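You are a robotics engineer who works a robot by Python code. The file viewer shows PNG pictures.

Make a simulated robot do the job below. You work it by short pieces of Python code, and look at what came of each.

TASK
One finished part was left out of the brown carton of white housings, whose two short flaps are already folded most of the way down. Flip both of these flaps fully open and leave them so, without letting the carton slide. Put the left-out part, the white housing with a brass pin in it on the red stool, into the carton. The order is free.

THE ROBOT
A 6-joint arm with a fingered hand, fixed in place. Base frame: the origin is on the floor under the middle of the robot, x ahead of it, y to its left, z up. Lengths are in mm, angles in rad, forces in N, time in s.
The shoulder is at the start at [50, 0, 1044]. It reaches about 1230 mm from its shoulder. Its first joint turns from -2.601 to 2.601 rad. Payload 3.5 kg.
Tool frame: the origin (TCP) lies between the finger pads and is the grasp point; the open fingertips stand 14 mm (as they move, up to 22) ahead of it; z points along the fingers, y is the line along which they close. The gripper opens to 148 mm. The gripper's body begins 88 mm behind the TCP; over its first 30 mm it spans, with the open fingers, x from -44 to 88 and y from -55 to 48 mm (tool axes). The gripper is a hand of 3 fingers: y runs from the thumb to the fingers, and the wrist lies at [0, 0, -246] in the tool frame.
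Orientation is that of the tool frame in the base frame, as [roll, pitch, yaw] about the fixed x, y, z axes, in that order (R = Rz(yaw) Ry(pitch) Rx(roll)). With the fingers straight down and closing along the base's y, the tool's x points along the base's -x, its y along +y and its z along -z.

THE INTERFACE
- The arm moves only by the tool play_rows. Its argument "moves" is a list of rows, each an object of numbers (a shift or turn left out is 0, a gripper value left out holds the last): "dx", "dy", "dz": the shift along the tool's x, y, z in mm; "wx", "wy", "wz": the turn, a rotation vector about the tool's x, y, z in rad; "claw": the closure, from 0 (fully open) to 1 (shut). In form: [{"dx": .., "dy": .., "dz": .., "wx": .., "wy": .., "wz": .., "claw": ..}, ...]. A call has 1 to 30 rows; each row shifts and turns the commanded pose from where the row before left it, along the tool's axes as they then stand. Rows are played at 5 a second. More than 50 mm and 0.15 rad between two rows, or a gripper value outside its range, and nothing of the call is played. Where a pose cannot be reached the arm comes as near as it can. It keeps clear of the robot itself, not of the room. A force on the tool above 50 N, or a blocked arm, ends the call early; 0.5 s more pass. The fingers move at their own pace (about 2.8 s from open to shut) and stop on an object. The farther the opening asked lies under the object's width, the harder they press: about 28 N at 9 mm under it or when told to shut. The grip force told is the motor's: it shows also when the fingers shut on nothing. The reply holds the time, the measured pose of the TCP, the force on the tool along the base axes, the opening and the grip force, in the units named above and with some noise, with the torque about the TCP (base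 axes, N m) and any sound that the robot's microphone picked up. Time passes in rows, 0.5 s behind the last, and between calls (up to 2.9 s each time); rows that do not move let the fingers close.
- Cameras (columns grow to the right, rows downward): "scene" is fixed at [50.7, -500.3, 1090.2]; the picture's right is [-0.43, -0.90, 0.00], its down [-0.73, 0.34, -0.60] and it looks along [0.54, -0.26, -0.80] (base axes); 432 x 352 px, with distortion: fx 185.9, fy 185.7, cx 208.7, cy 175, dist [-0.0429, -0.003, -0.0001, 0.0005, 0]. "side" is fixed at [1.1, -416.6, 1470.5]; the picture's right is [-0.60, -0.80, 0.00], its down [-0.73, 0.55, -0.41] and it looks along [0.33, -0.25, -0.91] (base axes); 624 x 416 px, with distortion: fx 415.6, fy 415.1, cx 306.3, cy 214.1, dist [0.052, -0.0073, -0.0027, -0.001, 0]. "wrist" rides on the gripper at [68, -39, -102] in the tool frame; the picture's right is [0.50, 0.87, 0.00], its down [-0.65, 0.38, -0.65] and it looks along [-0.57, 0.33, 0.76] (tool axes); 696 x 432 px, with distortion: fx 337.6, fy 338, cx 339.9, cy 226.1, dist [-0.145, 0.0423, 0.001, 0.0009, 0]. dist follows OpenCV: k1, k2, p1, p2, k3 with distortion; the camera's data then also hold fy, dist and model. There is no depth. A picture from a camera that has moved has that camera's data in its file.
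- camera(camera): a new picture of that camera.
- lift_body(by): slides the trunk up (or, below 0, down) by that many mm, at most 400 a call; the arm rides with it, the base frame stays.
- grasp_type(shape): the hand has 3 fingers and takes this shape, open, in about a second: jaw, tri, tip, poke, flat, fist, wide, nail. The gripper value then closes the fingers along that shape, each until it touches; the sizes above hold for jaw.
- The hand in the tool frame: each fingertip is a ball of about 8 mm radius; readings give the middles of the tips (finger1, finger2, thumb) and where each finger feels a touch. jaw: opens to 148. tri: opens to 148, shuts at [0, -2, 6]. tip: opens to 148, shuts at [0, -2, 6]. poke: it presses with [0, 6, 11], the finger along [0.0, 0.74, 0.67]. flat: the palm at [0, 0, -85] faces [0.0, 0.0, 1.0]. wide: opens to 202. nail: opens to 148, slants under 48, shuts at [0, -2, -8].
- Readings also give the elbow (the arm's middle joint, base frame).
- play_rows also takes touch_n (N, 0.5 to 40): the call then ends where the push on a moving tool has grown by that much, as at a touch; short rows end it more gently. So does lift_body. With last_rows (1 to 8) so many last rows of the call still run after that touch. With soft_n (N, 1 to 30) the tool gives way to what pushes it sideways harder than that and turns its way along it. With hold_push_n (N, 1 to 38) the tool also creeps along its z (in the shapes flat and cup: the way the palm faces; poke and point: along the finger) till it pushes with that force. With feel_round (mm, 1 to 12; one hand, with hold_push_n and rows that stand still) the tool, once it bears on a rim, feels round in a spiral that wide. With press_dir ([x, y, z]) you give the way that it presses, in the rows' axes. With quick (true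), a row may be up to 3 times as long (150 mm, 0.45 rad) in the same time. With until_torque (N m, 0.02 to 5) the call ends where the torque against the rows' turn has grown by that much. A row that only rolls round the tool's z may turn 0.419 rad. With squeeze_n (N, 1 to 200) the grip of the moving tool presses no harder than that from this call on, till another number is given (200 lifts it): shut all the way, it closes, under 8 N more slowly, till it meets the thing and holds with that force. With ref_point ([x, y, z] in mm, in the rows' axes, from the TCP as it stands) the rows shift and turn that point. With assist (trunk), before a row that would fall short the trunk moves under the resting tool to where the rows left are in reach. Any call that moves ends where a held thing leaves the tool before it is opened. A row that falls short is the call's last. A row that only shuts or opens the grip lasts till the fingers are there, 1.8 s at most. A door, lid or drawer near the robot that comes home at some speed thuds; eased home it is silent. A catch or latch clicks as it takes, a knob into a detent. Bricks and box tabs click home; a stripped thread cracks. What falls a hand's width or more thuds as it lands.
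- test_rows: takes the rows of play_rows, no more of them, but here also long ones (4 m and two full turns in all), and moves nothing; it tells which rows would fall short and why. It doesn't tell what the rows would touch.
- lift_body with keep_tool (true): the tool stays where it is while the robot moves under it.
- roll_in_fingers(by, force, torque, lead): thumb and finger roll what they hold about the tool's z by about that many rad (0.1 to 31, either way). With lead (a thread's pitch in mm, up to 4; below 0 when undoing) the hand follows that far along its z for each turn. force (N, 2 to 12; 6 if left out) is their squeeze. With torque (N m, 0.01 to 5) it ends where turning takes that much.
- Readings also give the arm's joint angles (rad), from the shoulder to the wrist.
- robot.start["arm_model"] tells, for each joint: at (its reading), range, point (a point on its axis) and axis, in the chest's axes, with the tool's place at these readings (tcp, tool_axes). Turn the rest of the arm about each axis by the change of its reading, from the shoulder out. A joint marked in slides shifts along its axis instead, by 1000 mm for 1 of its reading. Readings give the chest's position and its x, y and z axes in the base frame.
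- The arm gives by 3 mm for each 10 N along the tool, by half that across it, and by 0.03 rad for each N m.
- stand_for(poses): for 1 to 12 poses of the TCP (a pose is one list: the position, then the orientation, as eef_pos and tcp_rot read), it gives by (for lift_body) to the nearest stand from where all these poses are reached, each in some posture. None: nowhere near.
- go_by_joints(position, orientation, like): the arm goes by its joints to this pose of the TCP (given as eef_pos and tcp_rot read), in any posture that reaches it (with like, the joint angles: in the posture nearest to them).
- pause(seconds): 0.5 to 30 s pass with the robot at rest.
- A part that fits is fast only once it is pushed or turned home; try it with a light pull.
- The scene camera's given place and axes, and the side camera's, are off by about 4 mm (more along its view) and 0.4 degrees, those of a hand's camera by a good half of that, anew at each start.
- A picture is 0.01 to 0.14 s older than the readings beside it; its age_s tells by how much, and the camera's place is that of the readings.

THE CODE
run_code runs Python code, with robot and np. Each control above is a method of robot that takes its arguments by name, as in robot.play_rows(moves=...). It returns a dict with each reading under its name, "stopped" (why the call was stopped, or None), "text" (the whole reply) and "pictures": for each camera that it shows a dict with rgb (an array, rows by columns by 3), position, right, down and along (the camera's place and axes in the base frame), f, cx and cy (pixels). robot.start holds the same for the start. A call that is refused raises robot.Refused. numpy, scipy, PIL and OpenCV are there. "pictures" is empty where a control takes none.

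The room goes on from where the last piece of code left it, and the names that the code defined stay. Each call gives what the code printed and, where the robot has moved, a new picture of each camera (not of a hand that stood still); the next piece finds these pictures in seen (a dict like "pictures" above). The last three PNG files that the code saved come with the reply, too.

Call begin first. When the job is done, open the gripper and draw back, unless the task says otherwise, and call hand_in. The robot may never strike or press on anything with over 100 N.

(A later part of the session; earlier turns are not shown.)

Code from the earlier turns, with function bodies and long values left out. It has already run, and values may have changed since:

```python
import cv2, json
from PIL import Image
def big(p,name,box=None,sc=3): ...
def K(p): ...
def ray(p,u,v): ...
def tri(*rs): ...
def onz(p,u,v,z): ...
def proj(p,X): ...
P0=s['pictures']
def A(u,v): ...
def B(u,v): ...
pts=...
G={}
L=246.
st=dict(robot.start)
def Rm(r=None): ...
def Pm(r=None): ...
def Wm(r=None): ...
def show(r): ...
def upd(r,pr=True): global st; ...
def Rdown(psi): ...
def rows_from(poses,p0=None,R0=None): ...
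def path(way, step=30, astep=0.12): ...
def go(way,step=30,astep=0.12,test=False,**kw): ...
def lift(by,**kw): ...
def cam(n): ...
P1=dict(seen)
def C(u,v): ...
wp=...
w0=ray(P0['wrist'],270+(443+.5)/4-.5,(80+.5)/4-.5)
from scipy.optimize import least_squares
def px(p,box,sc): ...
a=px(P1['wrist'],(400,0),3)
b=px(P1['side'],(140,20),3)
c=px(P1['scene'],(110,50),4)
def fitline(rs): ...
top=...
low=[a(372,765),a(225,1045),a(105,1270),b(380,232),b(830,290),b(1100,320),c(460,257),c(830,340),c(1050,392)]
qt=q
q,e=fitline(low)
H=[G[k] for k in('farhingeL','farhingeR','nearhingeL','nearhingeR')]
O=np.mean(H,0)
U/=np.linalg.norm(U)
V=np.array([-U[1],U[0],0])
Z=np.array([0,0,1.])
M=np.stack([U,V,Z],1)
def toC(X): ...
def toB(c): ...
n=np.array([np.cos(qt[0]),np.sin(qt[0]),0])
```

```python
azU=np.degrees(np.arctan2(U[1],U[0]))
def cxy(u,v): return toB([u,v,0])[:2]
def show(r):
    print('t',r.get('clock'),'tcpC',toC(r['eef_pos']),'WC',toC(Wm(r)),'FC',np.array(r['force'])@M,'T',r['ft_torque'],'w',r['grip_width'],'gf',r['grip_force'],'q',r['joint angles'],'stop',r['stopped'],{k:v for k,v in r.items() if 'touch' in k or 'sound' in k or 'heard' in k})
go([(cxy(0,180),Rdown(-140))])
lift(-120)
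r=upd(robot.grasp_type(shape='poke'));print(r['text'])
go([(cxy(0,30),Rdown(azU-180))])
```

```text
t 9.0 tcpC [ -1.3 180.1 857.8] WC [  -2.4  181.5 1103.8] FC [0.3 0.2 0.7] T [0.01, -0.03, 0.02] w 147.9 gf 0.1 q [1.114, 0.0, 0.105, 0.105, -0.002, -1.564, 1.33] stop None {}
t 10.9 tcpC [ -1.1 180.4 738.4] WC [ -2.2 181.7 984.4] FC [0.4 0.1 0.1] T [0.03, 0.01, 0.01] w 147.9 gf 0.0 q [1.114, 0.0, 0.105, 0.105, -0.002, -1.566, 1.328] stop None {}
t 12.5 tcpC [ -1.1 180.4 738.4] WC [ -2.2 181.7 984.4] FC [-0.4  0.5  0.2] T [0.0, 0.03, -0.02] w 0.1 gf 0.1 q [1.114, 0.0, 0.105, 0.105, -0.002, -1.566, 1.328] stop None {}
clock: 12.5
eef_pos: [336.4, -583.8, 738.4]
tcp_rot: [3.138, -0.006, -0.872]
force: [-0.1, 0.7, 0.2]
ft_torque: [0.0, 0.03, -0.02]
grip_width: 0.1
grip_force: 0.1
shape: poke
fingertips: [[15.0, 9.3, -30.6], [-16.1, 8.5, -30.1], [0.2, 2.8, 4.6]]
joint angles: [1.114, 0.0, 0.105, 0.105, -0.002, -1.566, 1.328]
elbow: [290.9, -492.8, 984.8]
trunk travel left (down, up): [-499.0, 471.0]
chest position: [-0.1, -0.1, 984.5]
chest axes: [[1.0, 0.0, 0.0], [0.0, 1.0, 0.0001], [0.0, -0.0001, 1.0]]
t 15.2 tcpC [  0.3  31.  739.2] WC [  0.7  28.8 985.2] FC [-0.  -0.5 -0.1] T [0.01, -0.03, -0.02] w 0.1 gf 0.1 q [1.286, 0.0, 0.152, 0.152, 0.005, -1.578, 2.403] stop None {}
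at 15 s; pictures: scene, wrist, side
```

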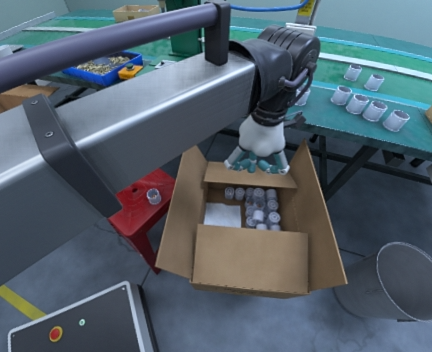

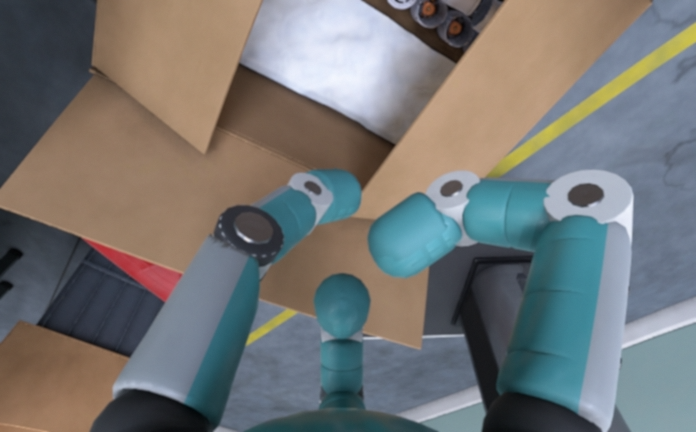

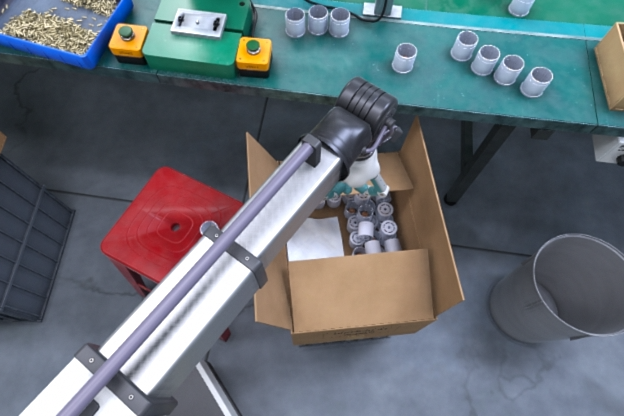

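```python
P2=dict(seen);st2=dict(st)
big(P2['scene'],'a.png',(0,0,340,290),4)
big(P2['side'],'b.png',(60,60,420,416),4)
```

```text
at 15 s; pictures: a.png, b.png
```

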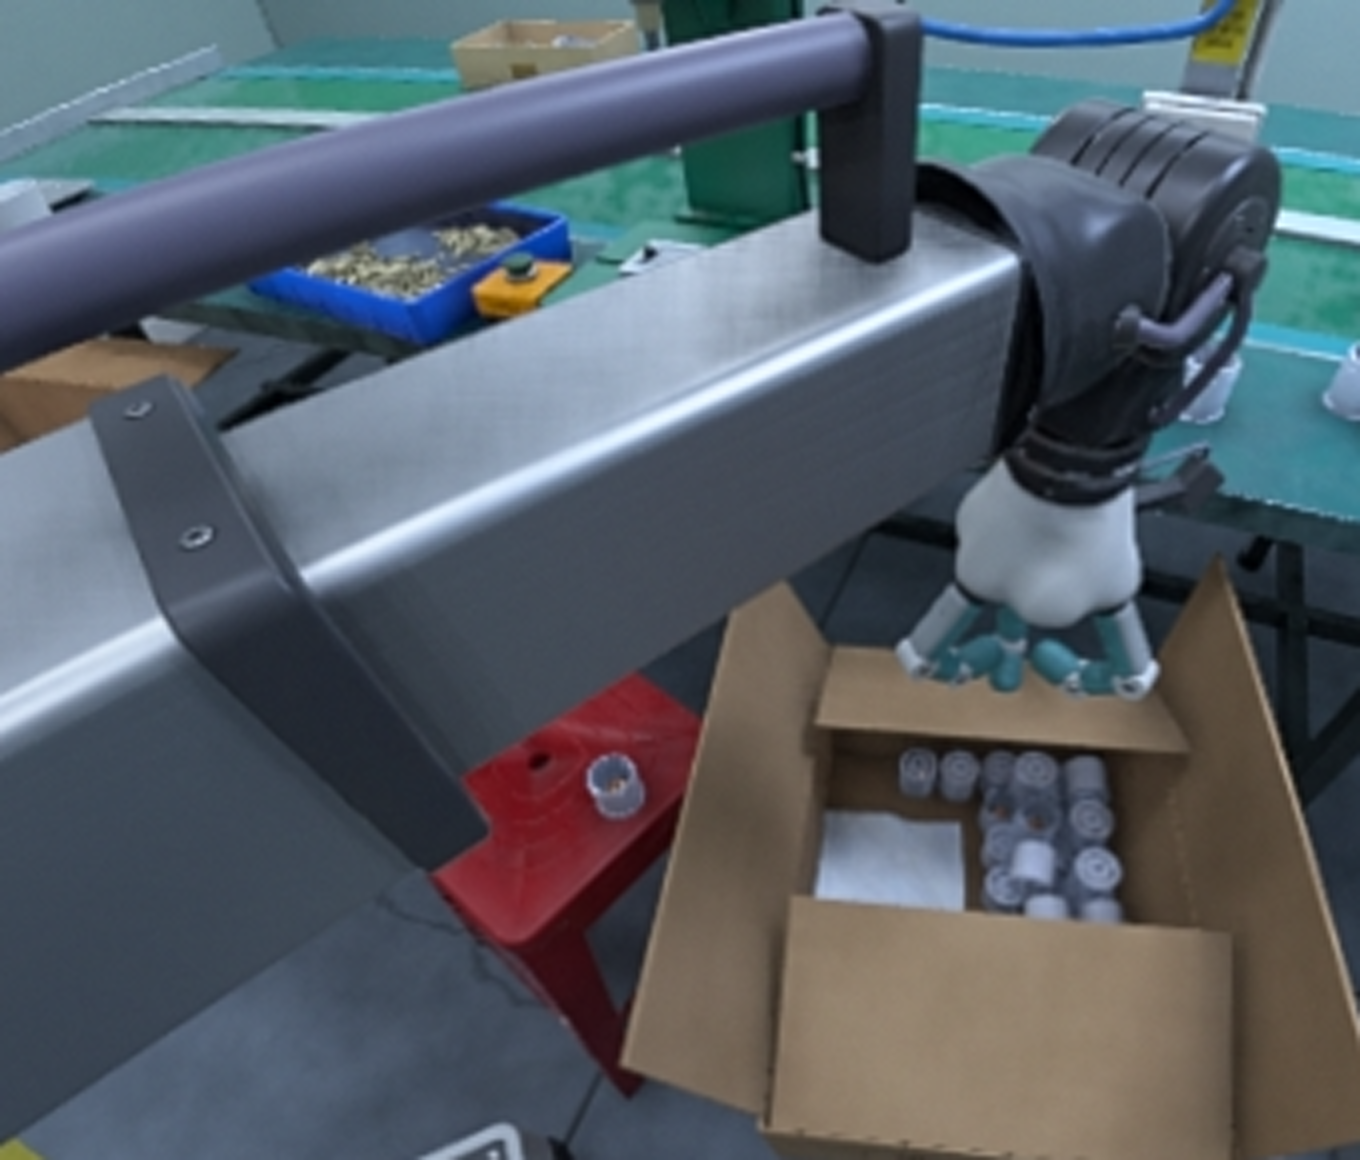

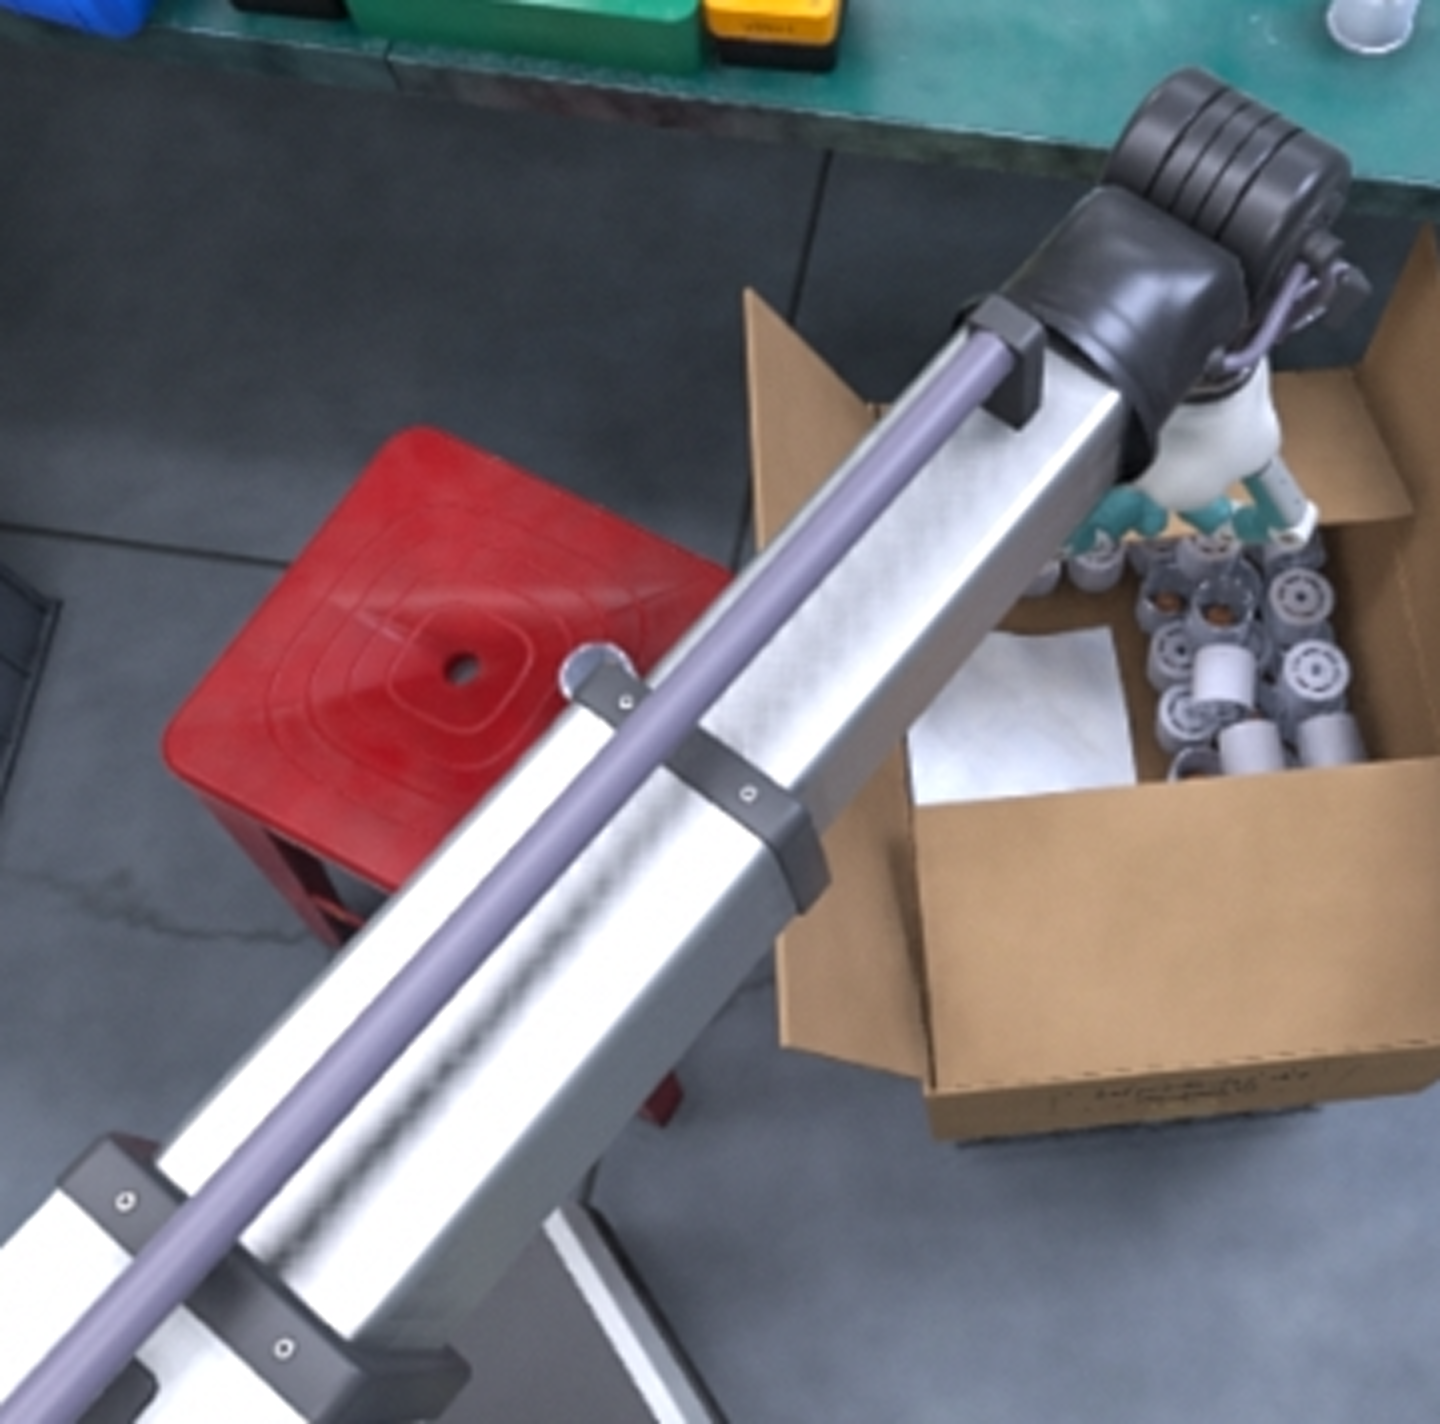

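```python
a=px(P2['scene'],(0,0),4);b=px(P2['side'],(60,60),4)
W=Wm(st2);S=np.array([50,0,W[2]]);d=(W-S)/np.linalg.norm(W-S);rt=np.cross(d,Z)
def arm(x): return np.array([(x-W)@d,(x-W)@rt,x[2]-W[2]])
print(np.linalg.norm(W-S))
for k,(p,q) in {'screwR':((196,536),(748,793)),'screwL':((137,409),(626,700)),'collar low':((488,832),(830,880)),'collar low2':((435,870),(803,913)),'inner top end':((1015,258),(1116,395)),'camera':((1222,480),(1368,292)),'knuckle':((1150,690),(1310,520))}.items():
    x,e=tri(a(*p),b(*q));print(k,arm(x),e)
def onside(r,w):
    o,dd=r;t=(w-(o-W)@rt)/(dd@rt);return arm(o+t*dd)
for w in(30,35,40,45,50):
    print(w,'inner top',onside(a(650,440),w),'low',onside(a(700,640),w),onside(b(950,680),w),'mid top',onside(a(80,690),w),'low',onside(a(200,1010),w),onside(b(680,1050),w),'outer',onside(b(470,1370),w+10))
```

```text
744.4746748065966
screwR [-280.2   21.8   38.1] [1.0, 1.0]
screwL [-280.   -24.5   37.7] [0.6, 0.6]
collar low [-273.5   37.4  -38.4] [1.1, 1.1]
collar low2 [-286.5   36.5  -41.1] [1.4, 1.4]
inner top end [-106.4   26.8   28.3] [0.1, 0.1]
camera [  85.9   38.6 -123.5] [0.6, 0.6]
knuckle [  25.8   68.7 -213.6] [1.9, 1.9]
30 inner top [-211.3   30.    26.4] low [-210.1   30.   -29.2] [-200.1   30.   -25.1] mid top [-301.7   30.    30.5] low [-335.6   30.   -44.7] [-343.1   30.   -58.5] outer [-450.6   40.   -67.2]
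35 inner top [-213.7   35.    30. ] low [-212.5   35.   -23.1] [-206.    35.    -6.1] mid top [-300.    35.    33.9] low [-332.4   35.   -37.9] [-343.7   35.   -38.2] outer [-446.8   45.   -45. ]
40 inner top [-216.1   40.    33.5] low [-215.   40.  -17.] [-211.9   40.    12.9] mid top [-298.3   40.    37.3] low [-329.1   40.   -31.1] [-344.3   40.   -18. ] outer [-443.1   50.   -22.7]
45 inner top [-218.5   45.    37.1] low [-217.5   45.   -10.9] [-217.8   45.    31.9] mid top [-296.6   45.    40.6] low [-325.9   45.   -24.3] [-344.9   45.     2.3] outer [-439.4   55.    -0.5]
50 inner top [-220.9   50.    40.7] low [-219.9   50.    -4.8] [-223.8   50.    51. ] mid top [-294.9   50.    44. ] low [-322.6   50.   -17.5] [-345.4   50.    22.6] outer [-435.7   60.    21.8]
at 15 s; pictures: none, as the robot has not moved
```

```python
go([(cxy(-20,20),Rdown(azU-80))])
r=upd(robot.grasp_type(shape='flat'));print(r['fingertips'])
def gridview(name,plane_x=0,camn='scene'):
    p=cam(camn);R=Rm();P=Pm()
    ys=np.arange(-140,140.1,.4);zs=np.arange(-220,50.1,.4)
    Y,Zg=np.meshgrid(ys,zs);X=P+np.stack([np.full(Y.size,plane_x),Y.ravel(),Zg.ravel()],1)@R.T
    uv=proj(p,X).reshape(*Y.shape,2).astype(np.float32)
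    im=cv2.remap(p['rgb'],uv[...,0],uv[...,1],cv2.INTER_CUBIC).copy()
    for y in range(-140,141,20): i=int((y+140)/.4);cv2.line(im,(i,0),(i,im.shape[0]),(255,255,0) if y==0 else (90,90,200),1);cv2.putText(im,str(y),(i,12),0,.4,(255,255,0))
    for z in range(-220,51,20): i=int((z+220)/.4);cv2.line(im,(0,i),(im.shape[1],i),(255,255,0) if z==0 else (90,90,200),1);cv2.putText(im,str(z),(0,i),0,.4,(255,255,0))
    Image.fromarray(im).save(name)
gridview('a.png')
r=upd(robot.grasp_type(shape='jaw'));print(r['fingertips'])
gridview('b.png')
```

```text
t 18.6 tcpC [-20.4  19.3 738. ] WC [-19.2  19.7 984. ] FC [-0.8 -0.2 -0.2] T [0.01, 0.03, -0.01] w 0.1 gf 0.0 q [1.312, 0.0, 0.148, 0.148, -0.003, -1.571, 0.623] stop None {}
t 19.5 tcpC [-20.3  19.3 738. ] WC [-19.1  19.7 984. ] FC [-1.2 -0.4  0.2] T [-0.03, -0.02, 0.02] w 141.9 gf 0.1 q [1.312, 0.0, 0.148, 0.148, -0.003, -1.571, 0.627] stop None {}
[[14.1, 13.1, 14.7], [-15.9, 9.1, 13.5], [0.3, 29.8, -6.7]]
t 20.4 tcpC [-20.3  19.3 738. ] WC [-19.1  19.7 984. ] FC [-0.1 -0.2  0.8] T [0.0, -0.06, 0.01] w 148.1 gf 0.0 q [1.312, 0.0, 0.148, 0.148, -0.003, -1.571, 0.627] stop None {}
[[69.5, 40.0, 6.6], [-68.7, 39.8, 7.5], [0.0, -75.8, 9.4]]
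at 20 s; pictures: scene, wrist, side, a.png, b.png
```

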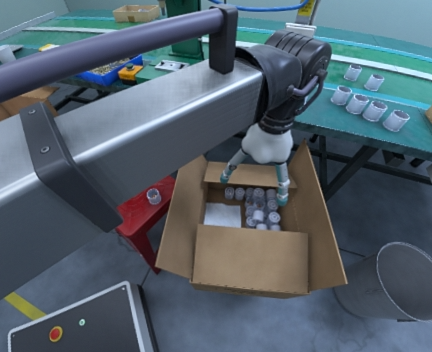

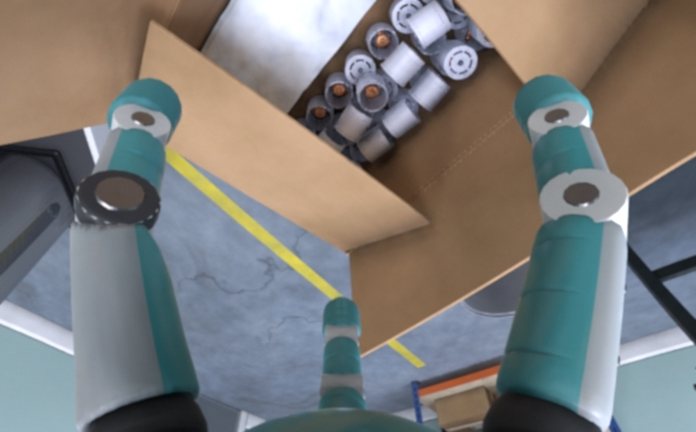

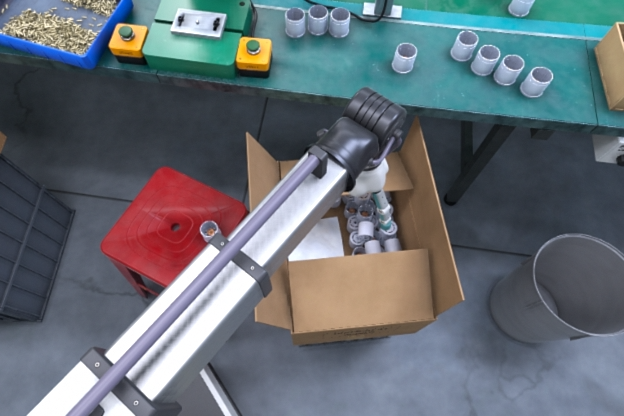

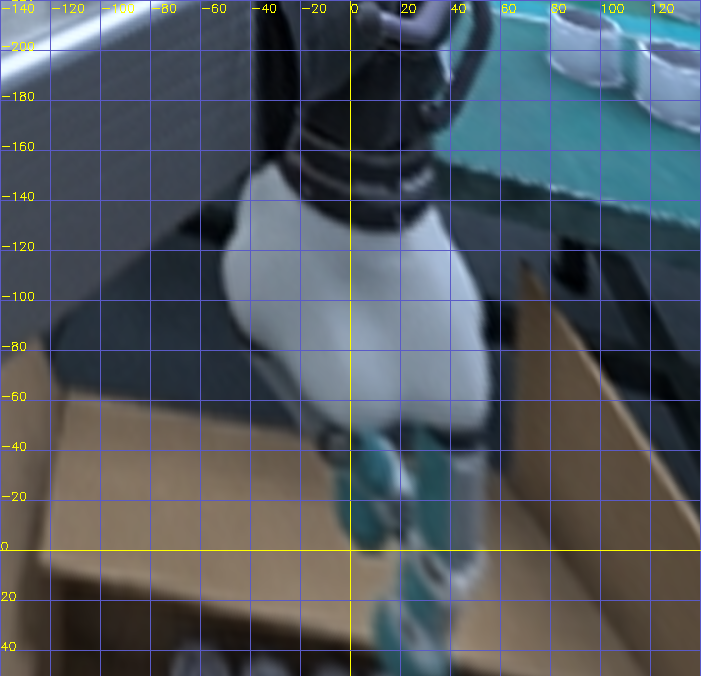

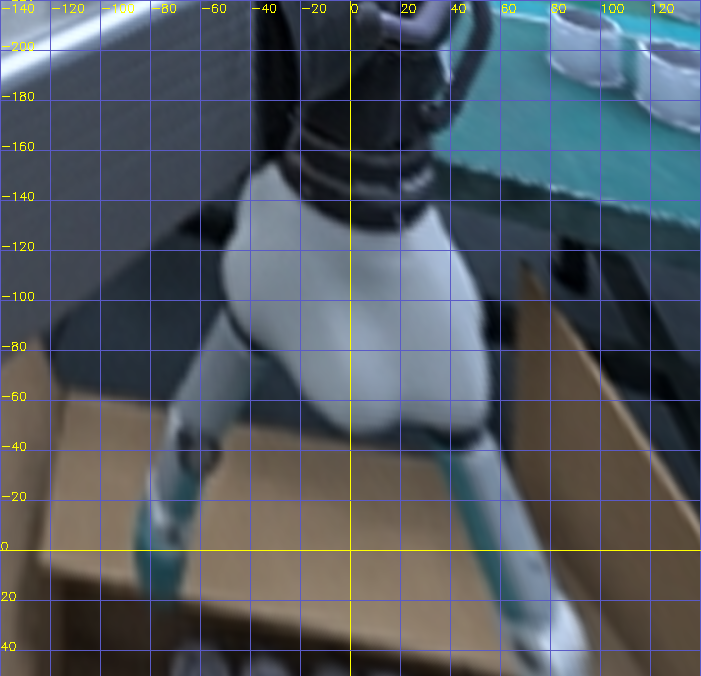

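```python
P3=dict(seen);st3=dict(st)
R=Rm(st2);P=Pm(st2)
e=np.array([.866,.5,0]);nn=np.array([.5,-.866,0])
for k,(u,v,off) in {'knuckle':(587,195,10),'dist':(452,187,8.5),'tip':(400,245,0),'base':(580,400,0)}.items():
    o,d=ray(P2['wrist'],u,v);o=R.T@(o-P);d=R.T@d;t=(off-o@nn)/(d@nn);x=o+t*d-off*nn;print(k,x)
for k,(u,v,off) in {'knuckle':(252,230,10),'dist':(312,188,8.5),'tip':(340,195,0),'base':(160,400,0)}.items():
    o,d=ray(P2['wrist'],u,v);o=R.T@(o-P);d=R.T@d;t=(off-o[0])/d[0];x=o+t*d;print('thumb',k,x)
big(P2['wrist'],'a.png',(0,0,696,432),2)
big(P3['wrist'],'b.png',(0,0,696,432),2)
```

```text
knuckle [ 58.2  33.6 -48.6]
dist [ 37.4  21.6 -26.9]
tip [ 20.5  11.8 -31.2]
base [ 42.5  24.5 -81.3]
thumb knuckle [ 10.  -27.8 -36.6]
thumb dist [  8.5 -12.1  -4.6]
thumb tip [ 0.   3.9 12.8]
thumb base [  0.  -34.6 -77.8]
at 20 s; pictures: a.png, b.png
```

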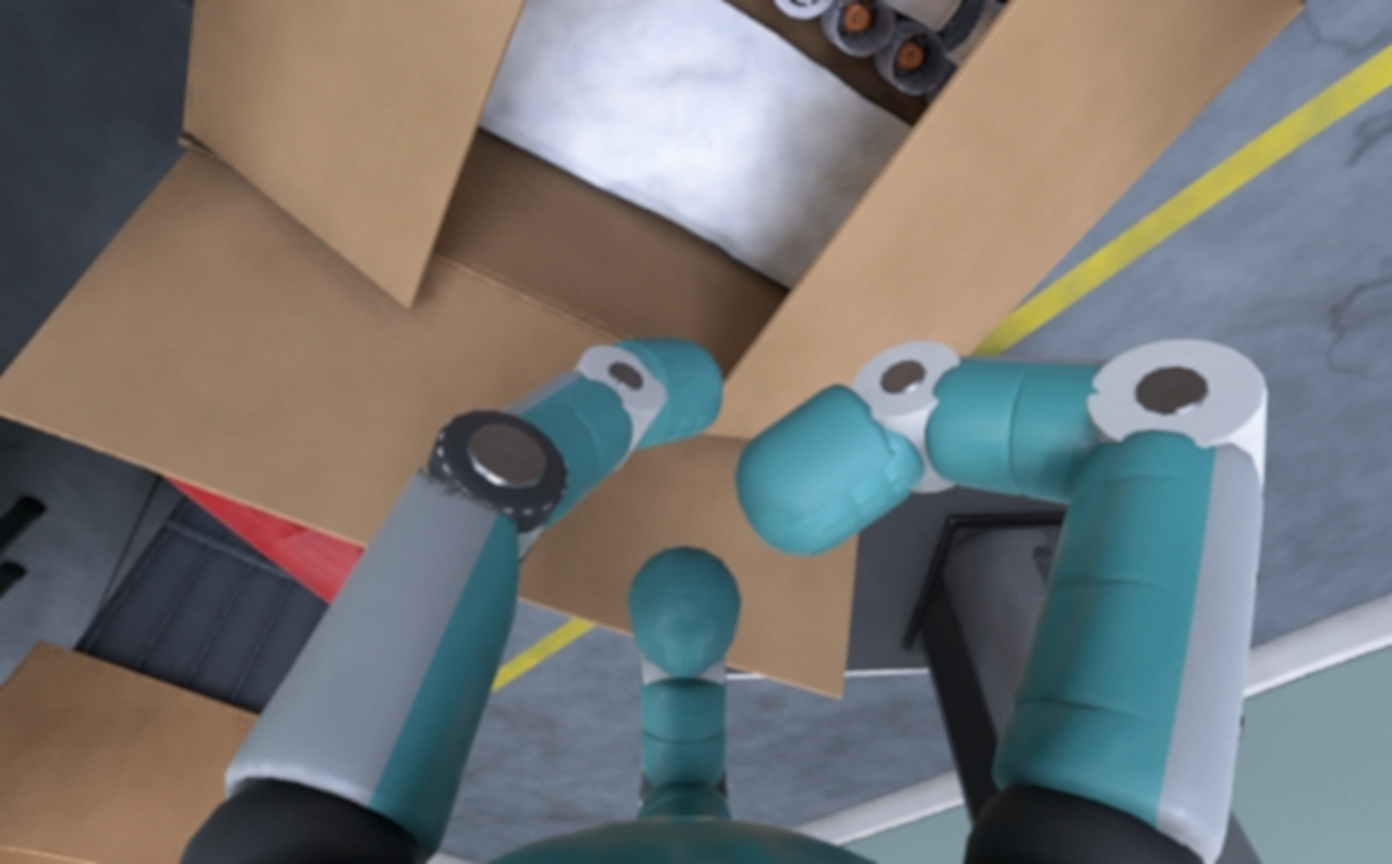

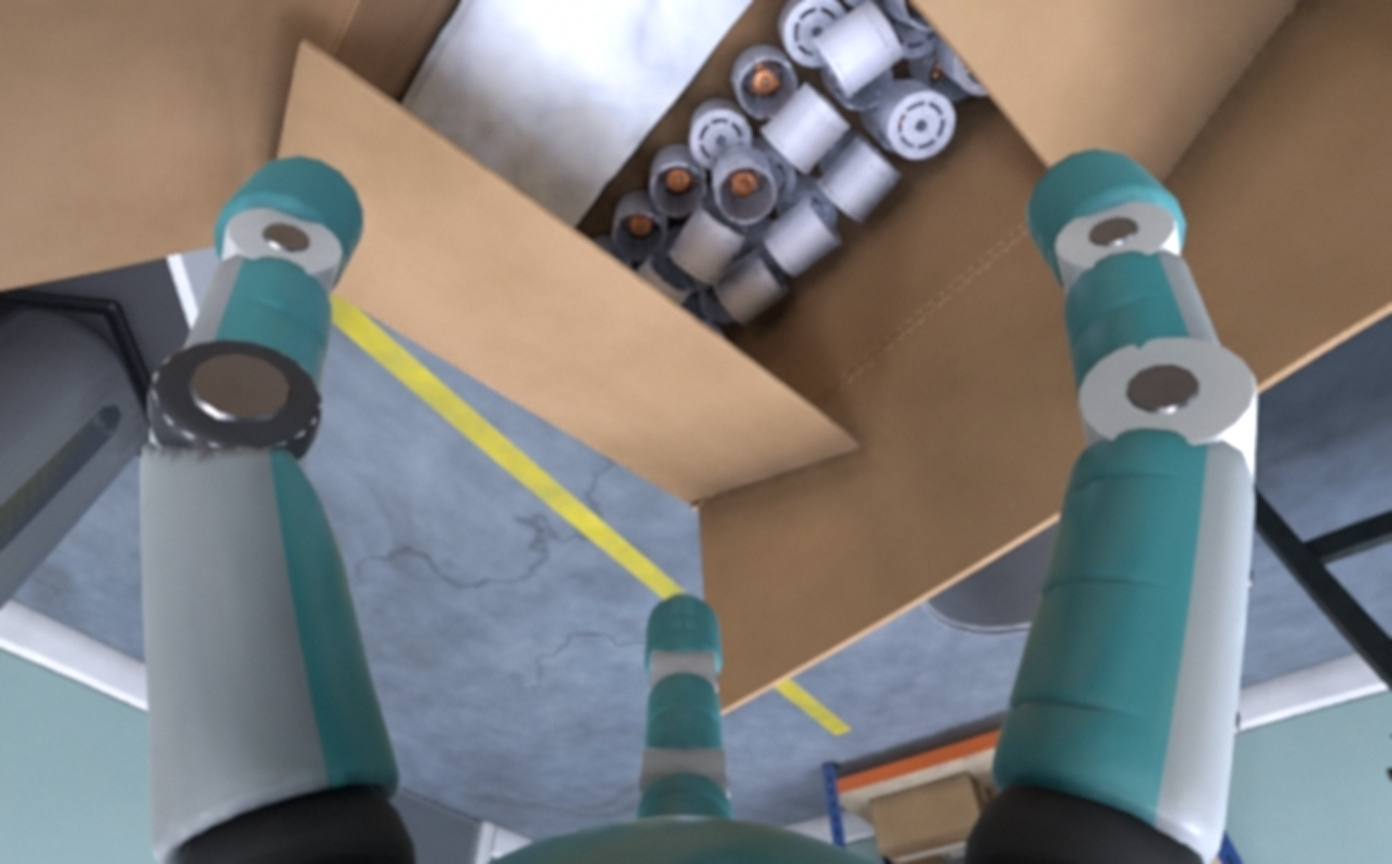

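```python
a=px(P2['wrist'],(0,0),2);b=px(P3['wrist'],(0,0),2)
obs={'neartipL':[b(303,40)],'neartipR':[b(860,447)],'nearhingeR':[b(695,504)],'fartipL':[a(411,308)],'farhingeL':[a(184,140)],'LflapNear':[a(843,699)]}
for k,rs in obs.items():
    x,e=tri(C(*wp[k]),A(*pts[k][0]),B(*pts[k][1]),*rs);x2,e2=tri(C(*wp[k]),*rs);print(k,toC(x),e,toC(x2),e2)
TIP=np.array([0.2,2.8,4.6])
def Rtilt(t,az):  # tilt t deg toward azimuth az (carton frame, deg), tool y toward az
    t=np.radians(t);f=M@[np.cos(np.radians(az)),np.sin(np.radians(az)),0]
    z=np.sin(t)*f-np.cos(t)*Z;y=np.cos(t)*f+np.sin(t)*Z
    return np.stack([np.cross(y,z),y,z],1)
def tip(r=None): return toC(Pm(r)+Rm(r)@TIP)
def Wfor(tipC,R): return toB(tipC)-R@(TIP+[0,0,L])
upd(robot.grasp_type(shape='poke'))
R=Rtilt(30,180);W=Wfor([-35,0,540],R);print(toC(W))
go([(None,Rdown(azU-180)),(W[:2],R)],test=True)
```

```text
neartipL [-79.8 160.2 558. ] [0.9, 1.6, 1.0, 2.0] [-81.  159.4 556.2] [1.1, 1.1]
neartipR [ -80.1 -160.5  560.7] [2.8, 1.1, 4.0, 0.6] [ -83.7 -166.5  553.5] [0.0, 0.0]
nearhingeR [-225.7 -165.4  491.4] [0.2, 4.4, 3.4, 1.3] [-227.4 -168.4  488.7] [0.3, 0.3]
fartipL [ 76.2 161.2 557.8] [0.7, 2.6, 2.5, 4.3] [ 74.6 160.2 554.9] [1.8, 1.8]
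farhingeL [226.  165.1 490.4] [2.0, 3.6, 3.6, 4.5] [224.5 166.7 487.8] [1.9, 1.9]
LflapNear [-220.   230.2  640.9] [8.6, 5.0, 1.5, 6.9] [-218.1  225.7  641.5] [6.8, 6.8]
t 22.0 tcpC [-20.3  19.3 738. ] WC [-19.1  19.7 984. ] FC [0.7 0.8 0.6] T [0.0, 0.01, -0.01] w 0.2 gf 0.0 q [1.312, 0.0, 0.148, 0.148, -0.003, -1.571, 0.627] stop None {}
[ 92.7   0.2 755.6]
24 every row is in reach
fingertips at the last pose, as now bent (base frame): [[217.0, -740.0, 803.0], [233.0, -714.0, 803.0], [213.0, -720.0, 769.0]]
at 22 s; pictures: scene, wrist, side
```

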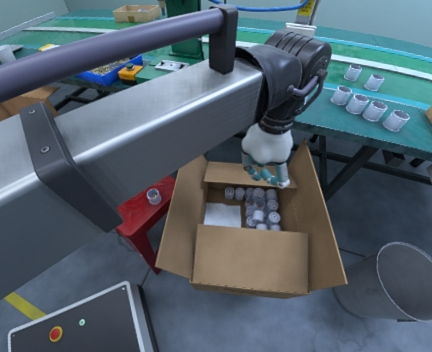

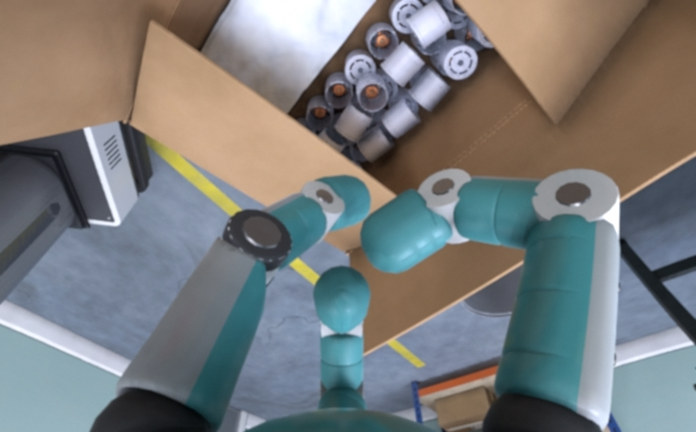

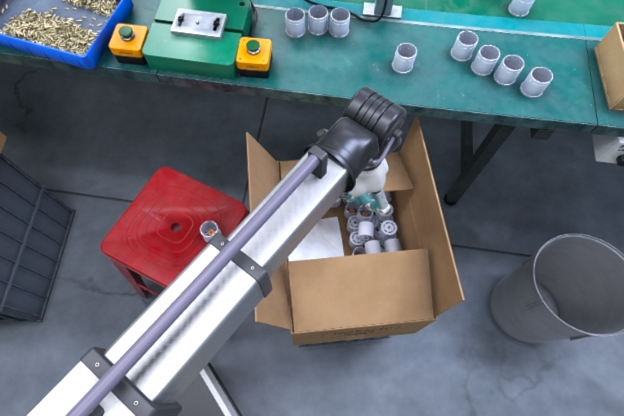

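```python
def show(r):
    print('t',r.get('clock'),'tip',tip(r),'W',toC(Wm(r)),'F',np.array(r['force'])@M,'T',r['ft_torque'],'w',r['grip_width'],'q',r['joint angles'][4:],'stop',r['stopped'],{k:v for k,v in r.items() if 'touch' in k or 'sound' in k or 'heard' in k or 'feel' in k})
R=Rtilt(30,180);W=Wfor([-45,15,540],R)
go([(None,Rdown(azU-180)),(W[:2],R)])
lift(-90)
lift(600-tip()[2],touch_n=4)
print(st['text'])
```

```text
t 27.1 tip [-43.2  14.8 768.7] W [ 83.6  16.2 984.8] F [ 0.2  0.  -0.1] T [0.0, -0.01, -0.04] w 0.2 q [-0.351, -1.963, 2.386] stop None {}
t 28.6 tip [-45.6  14.5 679.1] W [ 81.7  15.9 895. ] F [ 0.3 -0.2  0.3] T [-0.02, 0.02, 0.0] w 0.2 q [-0.351, -1.965, 2.386] stop None {}
t 34.0 tip [-44.3  13.8 600.3] W [ 82.9  15.2 816.2] F [-0.3 -0.3 -0.5] T [-0.01, -0.02, -0.01] w 0.2 q [-0.351, -1.965, 2.386] stop None {}
clock: 34.0
eef_pos: [217.3, -706.2, 602.9]
tcp_rot: [2.62, -0.004, -2.112]
force: [-0.4, -0.1, -0.5]
ft_torque: [-0.01, -0.02, -0.01]
grip_width: 0.2
grip_force: 0.0
shape: poke
fingertips: [[15.3, 10.3, -32.7], [-16.5, 9.4, -31.7], [0.3, -0.5, 5.7]]
joint angles: [1.229, 0.0, 0.188, 0.188, -0.351, -1.965, 2.386]
elbow: [290.0, -674.1, 817.9]
trunk travel left (down, up): [-330.0, 640.0]
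chest position: [0.9, 0.4, 815.6]
chest axes: [[1.0, 0.0, 0.0], [0.0, 1.0, 0.0001], [0.0, -0.0001, 1.0]]
at 34 s; pictures: scene, wrist, side
```

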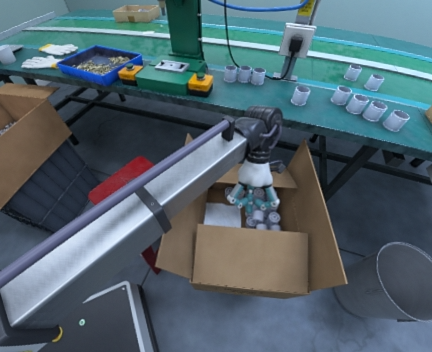

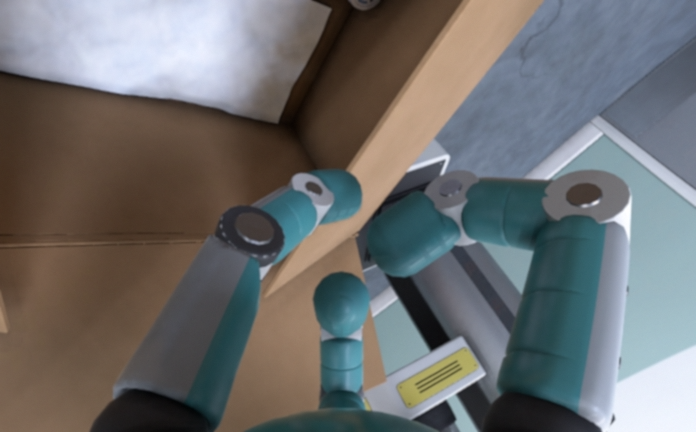

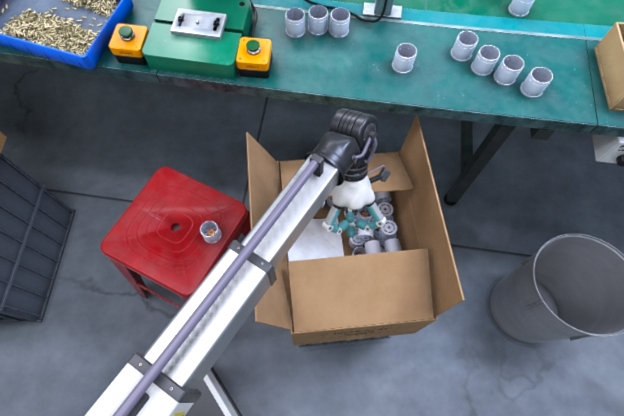

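```python
def tip(r=None):
    r=r or st
    return toC(Pm(r)+Rm(r)@np.array(r['fingertips'][2]))
HU=226.5;HZ=490.;FL=161.
def flap(side,th):
    th=np.radians(th);u=side*(HU-FL*np.cos(th));z=HZ+FL*np.sin(th)
    return [(side*HU,162,HZ),(u,161,z),(u,-161,z),(side*HU,-162,HZ)]
def draw(p,lines,sc=2,box=None):
    im=cv2.resize(p['rgb'],None,fx=sc,fy=sc,interpolation=cv2.INTER_CUBIC)
    for ln,col in lines:
        for a_,b_ in zip(ln[:-1],ln[1:]):
            X=np.array([toB(np.array(a_)*(1-s_)+np.array(b_)*s_) for s_ in np.linspace(0,1,40)])
            D=X-p['position'];ok=(D@p['along'])/np.linalg.norm(D,axis=1)>0.55
            uv=(proj(p,X)+.5)*sc-.5
            for x,o in zip(uv,ok):
                if o: cv2.circle(im,(int(round(x[0])),int(round(x[1]))),1,col,-1)
    if box: im=im[box[1]*sc:box[3]*sc,box[0]*sc:box[2]*sc]
    return im
def overlay(n,f,names=('wrist','side')):
    ls=[(flap(-1,n),(255,255,0)),(flap(1,f),(0,255,255)),([(HU,165,HZ),(-HU,165,HZ),(-HU,-165,HZ),(HU,-165,HZ),(HU,165,HZ)],(255,0,255))]
    for nm in names:
        p=cam(nm);Image.fromarray(draw(p,ls,*{'wrist':(2,None),'side':(3,(170,60,520,416)),'scene':(4,(110,90,390,352))}[nm])).save('o_'+nm+'.png')
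lift(538-tip()[2],touch_n=3)
overlay(24.5,24.5)
```

```text
t 38.2 tip [-43.   14.6 537.1] W [ 81.9  16.1 755.6] F [ 0.2 -0.9 -0.7] T [-0.02, 0.0, -0.04] w 0.2 q [-0.351, -1.965, 2.386] stop None {}
at 38 s; pictures: scene, wrist, side, o_wrist.png, o_side.png
```

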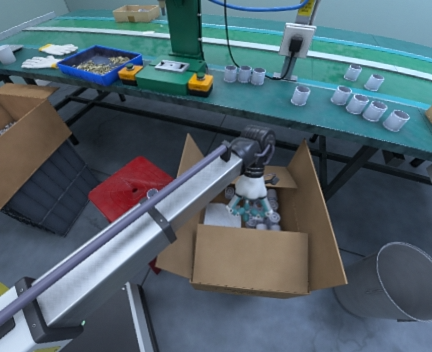

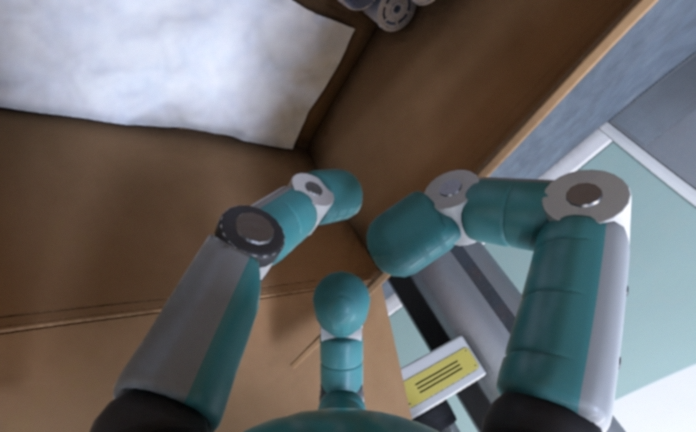

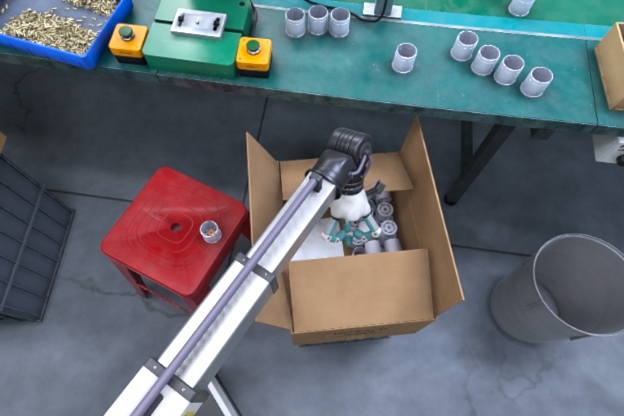

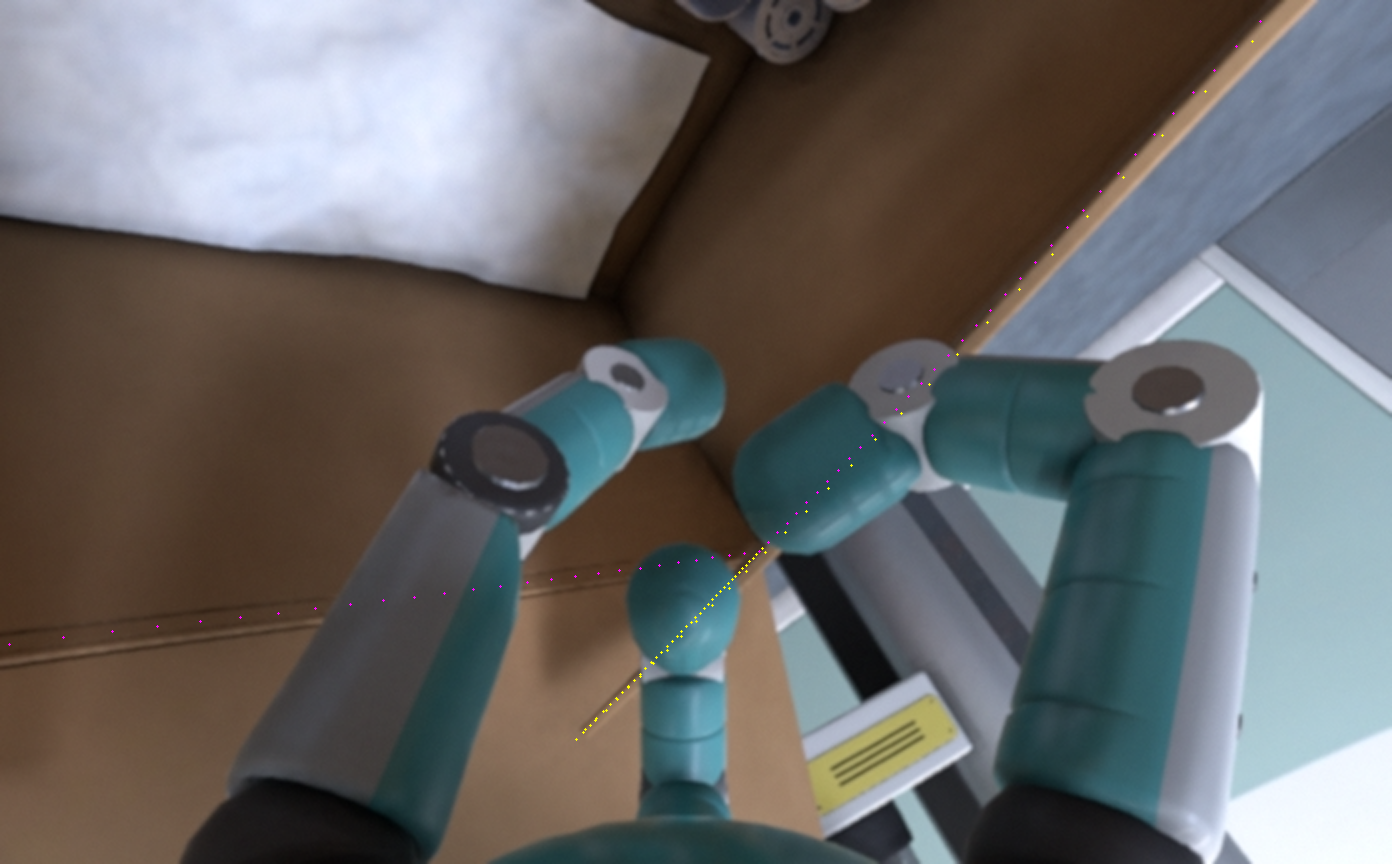

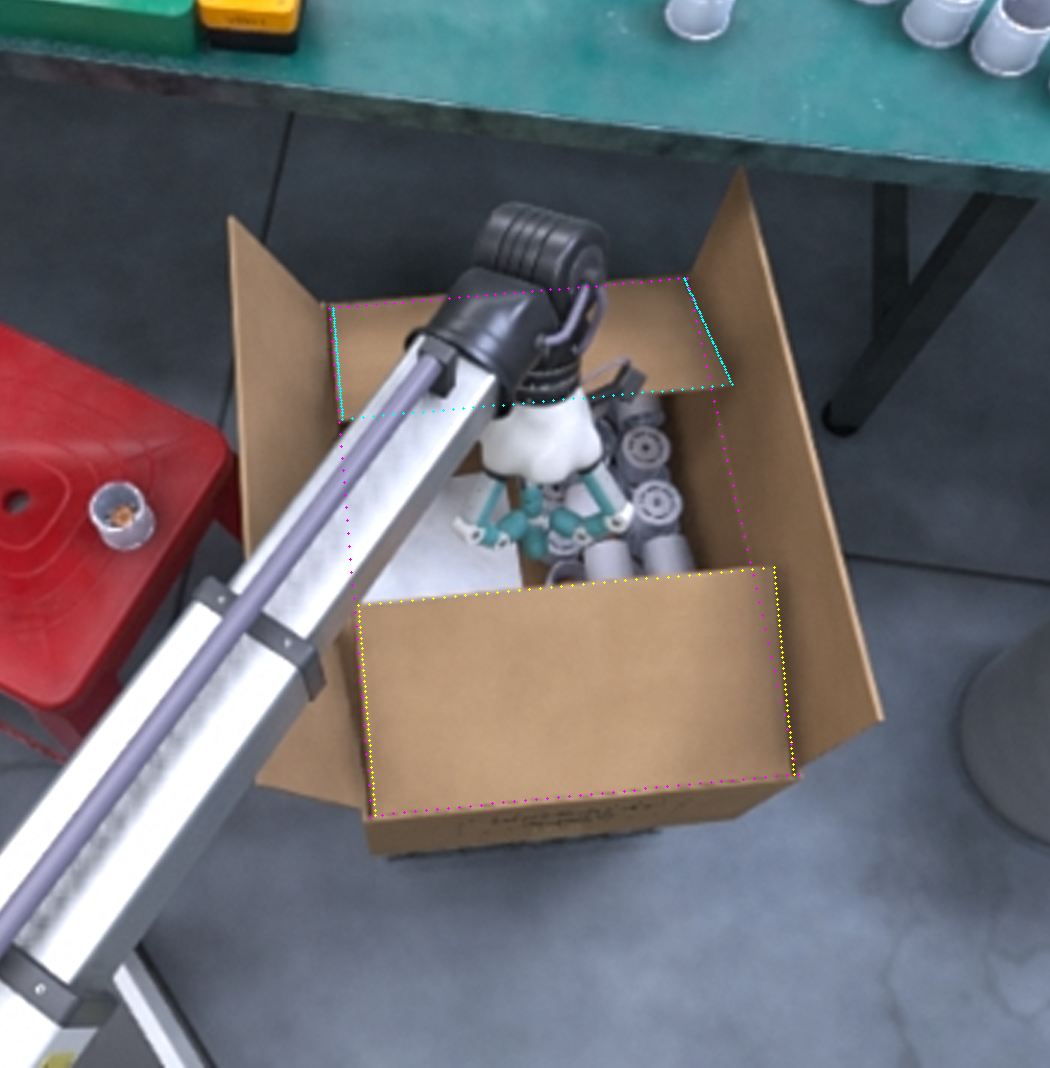

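```python
def hmove(du,dv=0,step=6,pr=False,**kw):
    d=Rm().T@(M@[du,dv,0]);n=int(max(1,np.ceil(np.hypot(du,dv)/step)))
    return upd(robot.play_rows(moves=[dict(dx=float(d[0]/n),dy=float(d[1]/n),dz=float(d[2]/n))]*n,**kw),pr)
def vmove(dz,pr=False,**kw): return upd(robot.lift_body(by=float(dz),**kw),pr)
def FC(r=None): return np.array((r or st)['force'])@M
def polar(side):
    t=tip();a=HU-side*t[0];b=t[2]-HZ
    return np.hypot(a,b),np.degrees(np.arctan2(b,a))%360
def rep(side):
    r_,ph=polar(side);print('r %.1f phi %.1f'%(r_,ph),'tip',tip(),'F',FC(),'th',st['fingertips'][2],st['stopped'],{k:v for k,v in st.items() if 'touch' in k or 'sound' in k or 'feel' in k})
def arcto(side,phis,r_=145,fmax=4.):
    for ph in phis:
        a=np.radians(ph);tu=side*(HU-r_*np.cos(a));tz=HZ+r_*np.sin(a)
        dz=tz-tip()[2]
        if abs(dz)>1.5:
            vmove(dz/2 if False else dz)
            if np.linalg.norm(FC())>fmax or st['stopped']: rep(side);return False
        hmove(tu-tip()[0]);rep(side)
        if np.linalg.norm(FC())>fmax or st['stopped']: return False
    return True
hmove(-70-tip()[0],step=8);rep(-1)
hmove(-91-tip()[0],step=3,touch_n=2.5);rep(-1)
if not st['stopped']: arcto(-1,[23,26,29,32,35])
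print(st['text'])
overlay(polar(-1)[1]+3.7,24.5)
```

```text
r 166.0 phi 16.7 tip [-67.5  15.2 537.7] F [ 0.8 -1.1  0.8] th [0.3, -0.5, 5.7] None {}
r 142.2 phi 19.6 tip [-92.5  14.3 537.8] F [-0.3  0.3  0.5] th [0.3, -0.5, 5.7] None {}
r 144.8 phi 22.8 tip [-93.   13.9 546.1] F [ 0.6 -0.6  0.5] th [0.3, -0.5, 5.7] None {}
r 146.0 phi 26.5 tip [-95.8  15.5 555.1] F [-0.3  0.7  0.1] th [0.3, -0.5, 5.7] None {'touch': [None, None, [-0.1, 6.0, 2.7]]}
r 145.3 phi 28.4 tip [-98.7  13.4 559.1] F [0.4 0.3 0.3] th [0.3, -0.5, 5.7] None {'touch': [None, None, [0.6, 5.9, 2.4]]}
r 144.3 phi 31.9 tip [-104.    14.2  566.3] F [ 0.3 -0.1 -0.4] th [0.3, -0.5, 5.7] None {'touch': [None, None, [0.1, 7.7, 3.0]]}
r 145.4 phi 35.1 tip [-107.6   14.5  573.7] F [0.2 0.  0.3] th [0.3, -0.5, 5.7] None {'touch': [None, None, [0.1, 6.6, 3.4]]}
clock: 47.7
eef_pos: [161.6, -671.6, 578.9]
tcp_rot: [2.619, -0.003, -2.113]
force: [0.2, -0.1, 0.3]
ft_torque: [0.01, -0.01, 0.02]
grip_width: 0.2
grip_force: 0.0
shape: poke
fingertips: [[15.3, 10.3, -32.7], [-16.5, 9.4, -31.7], [0.3, -0.5, 5.7]]
touch: [-, -, [0.1, 6.6, 3.4]]
joint angles: [1.283, 0.0, 0.162, 0.162, -0.372, -1.946, 2.332]
elbow: [240.2, -637.1, 792.1]
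joints allow a turn about the tool's z of: [0.524, -5.236]
trunk travel left (down, up): [-307.0, 663.0]
chest position: [0.1, 0.2, 792.0]
chest axes: [[1.0, 0.0, 0.0], [0.0, 1.0, 0.0001], [0.0, -0.0001, 1.0]]
at 48 s; pictures: scene, wrist, side, o_wrist.png, o_side.png
```

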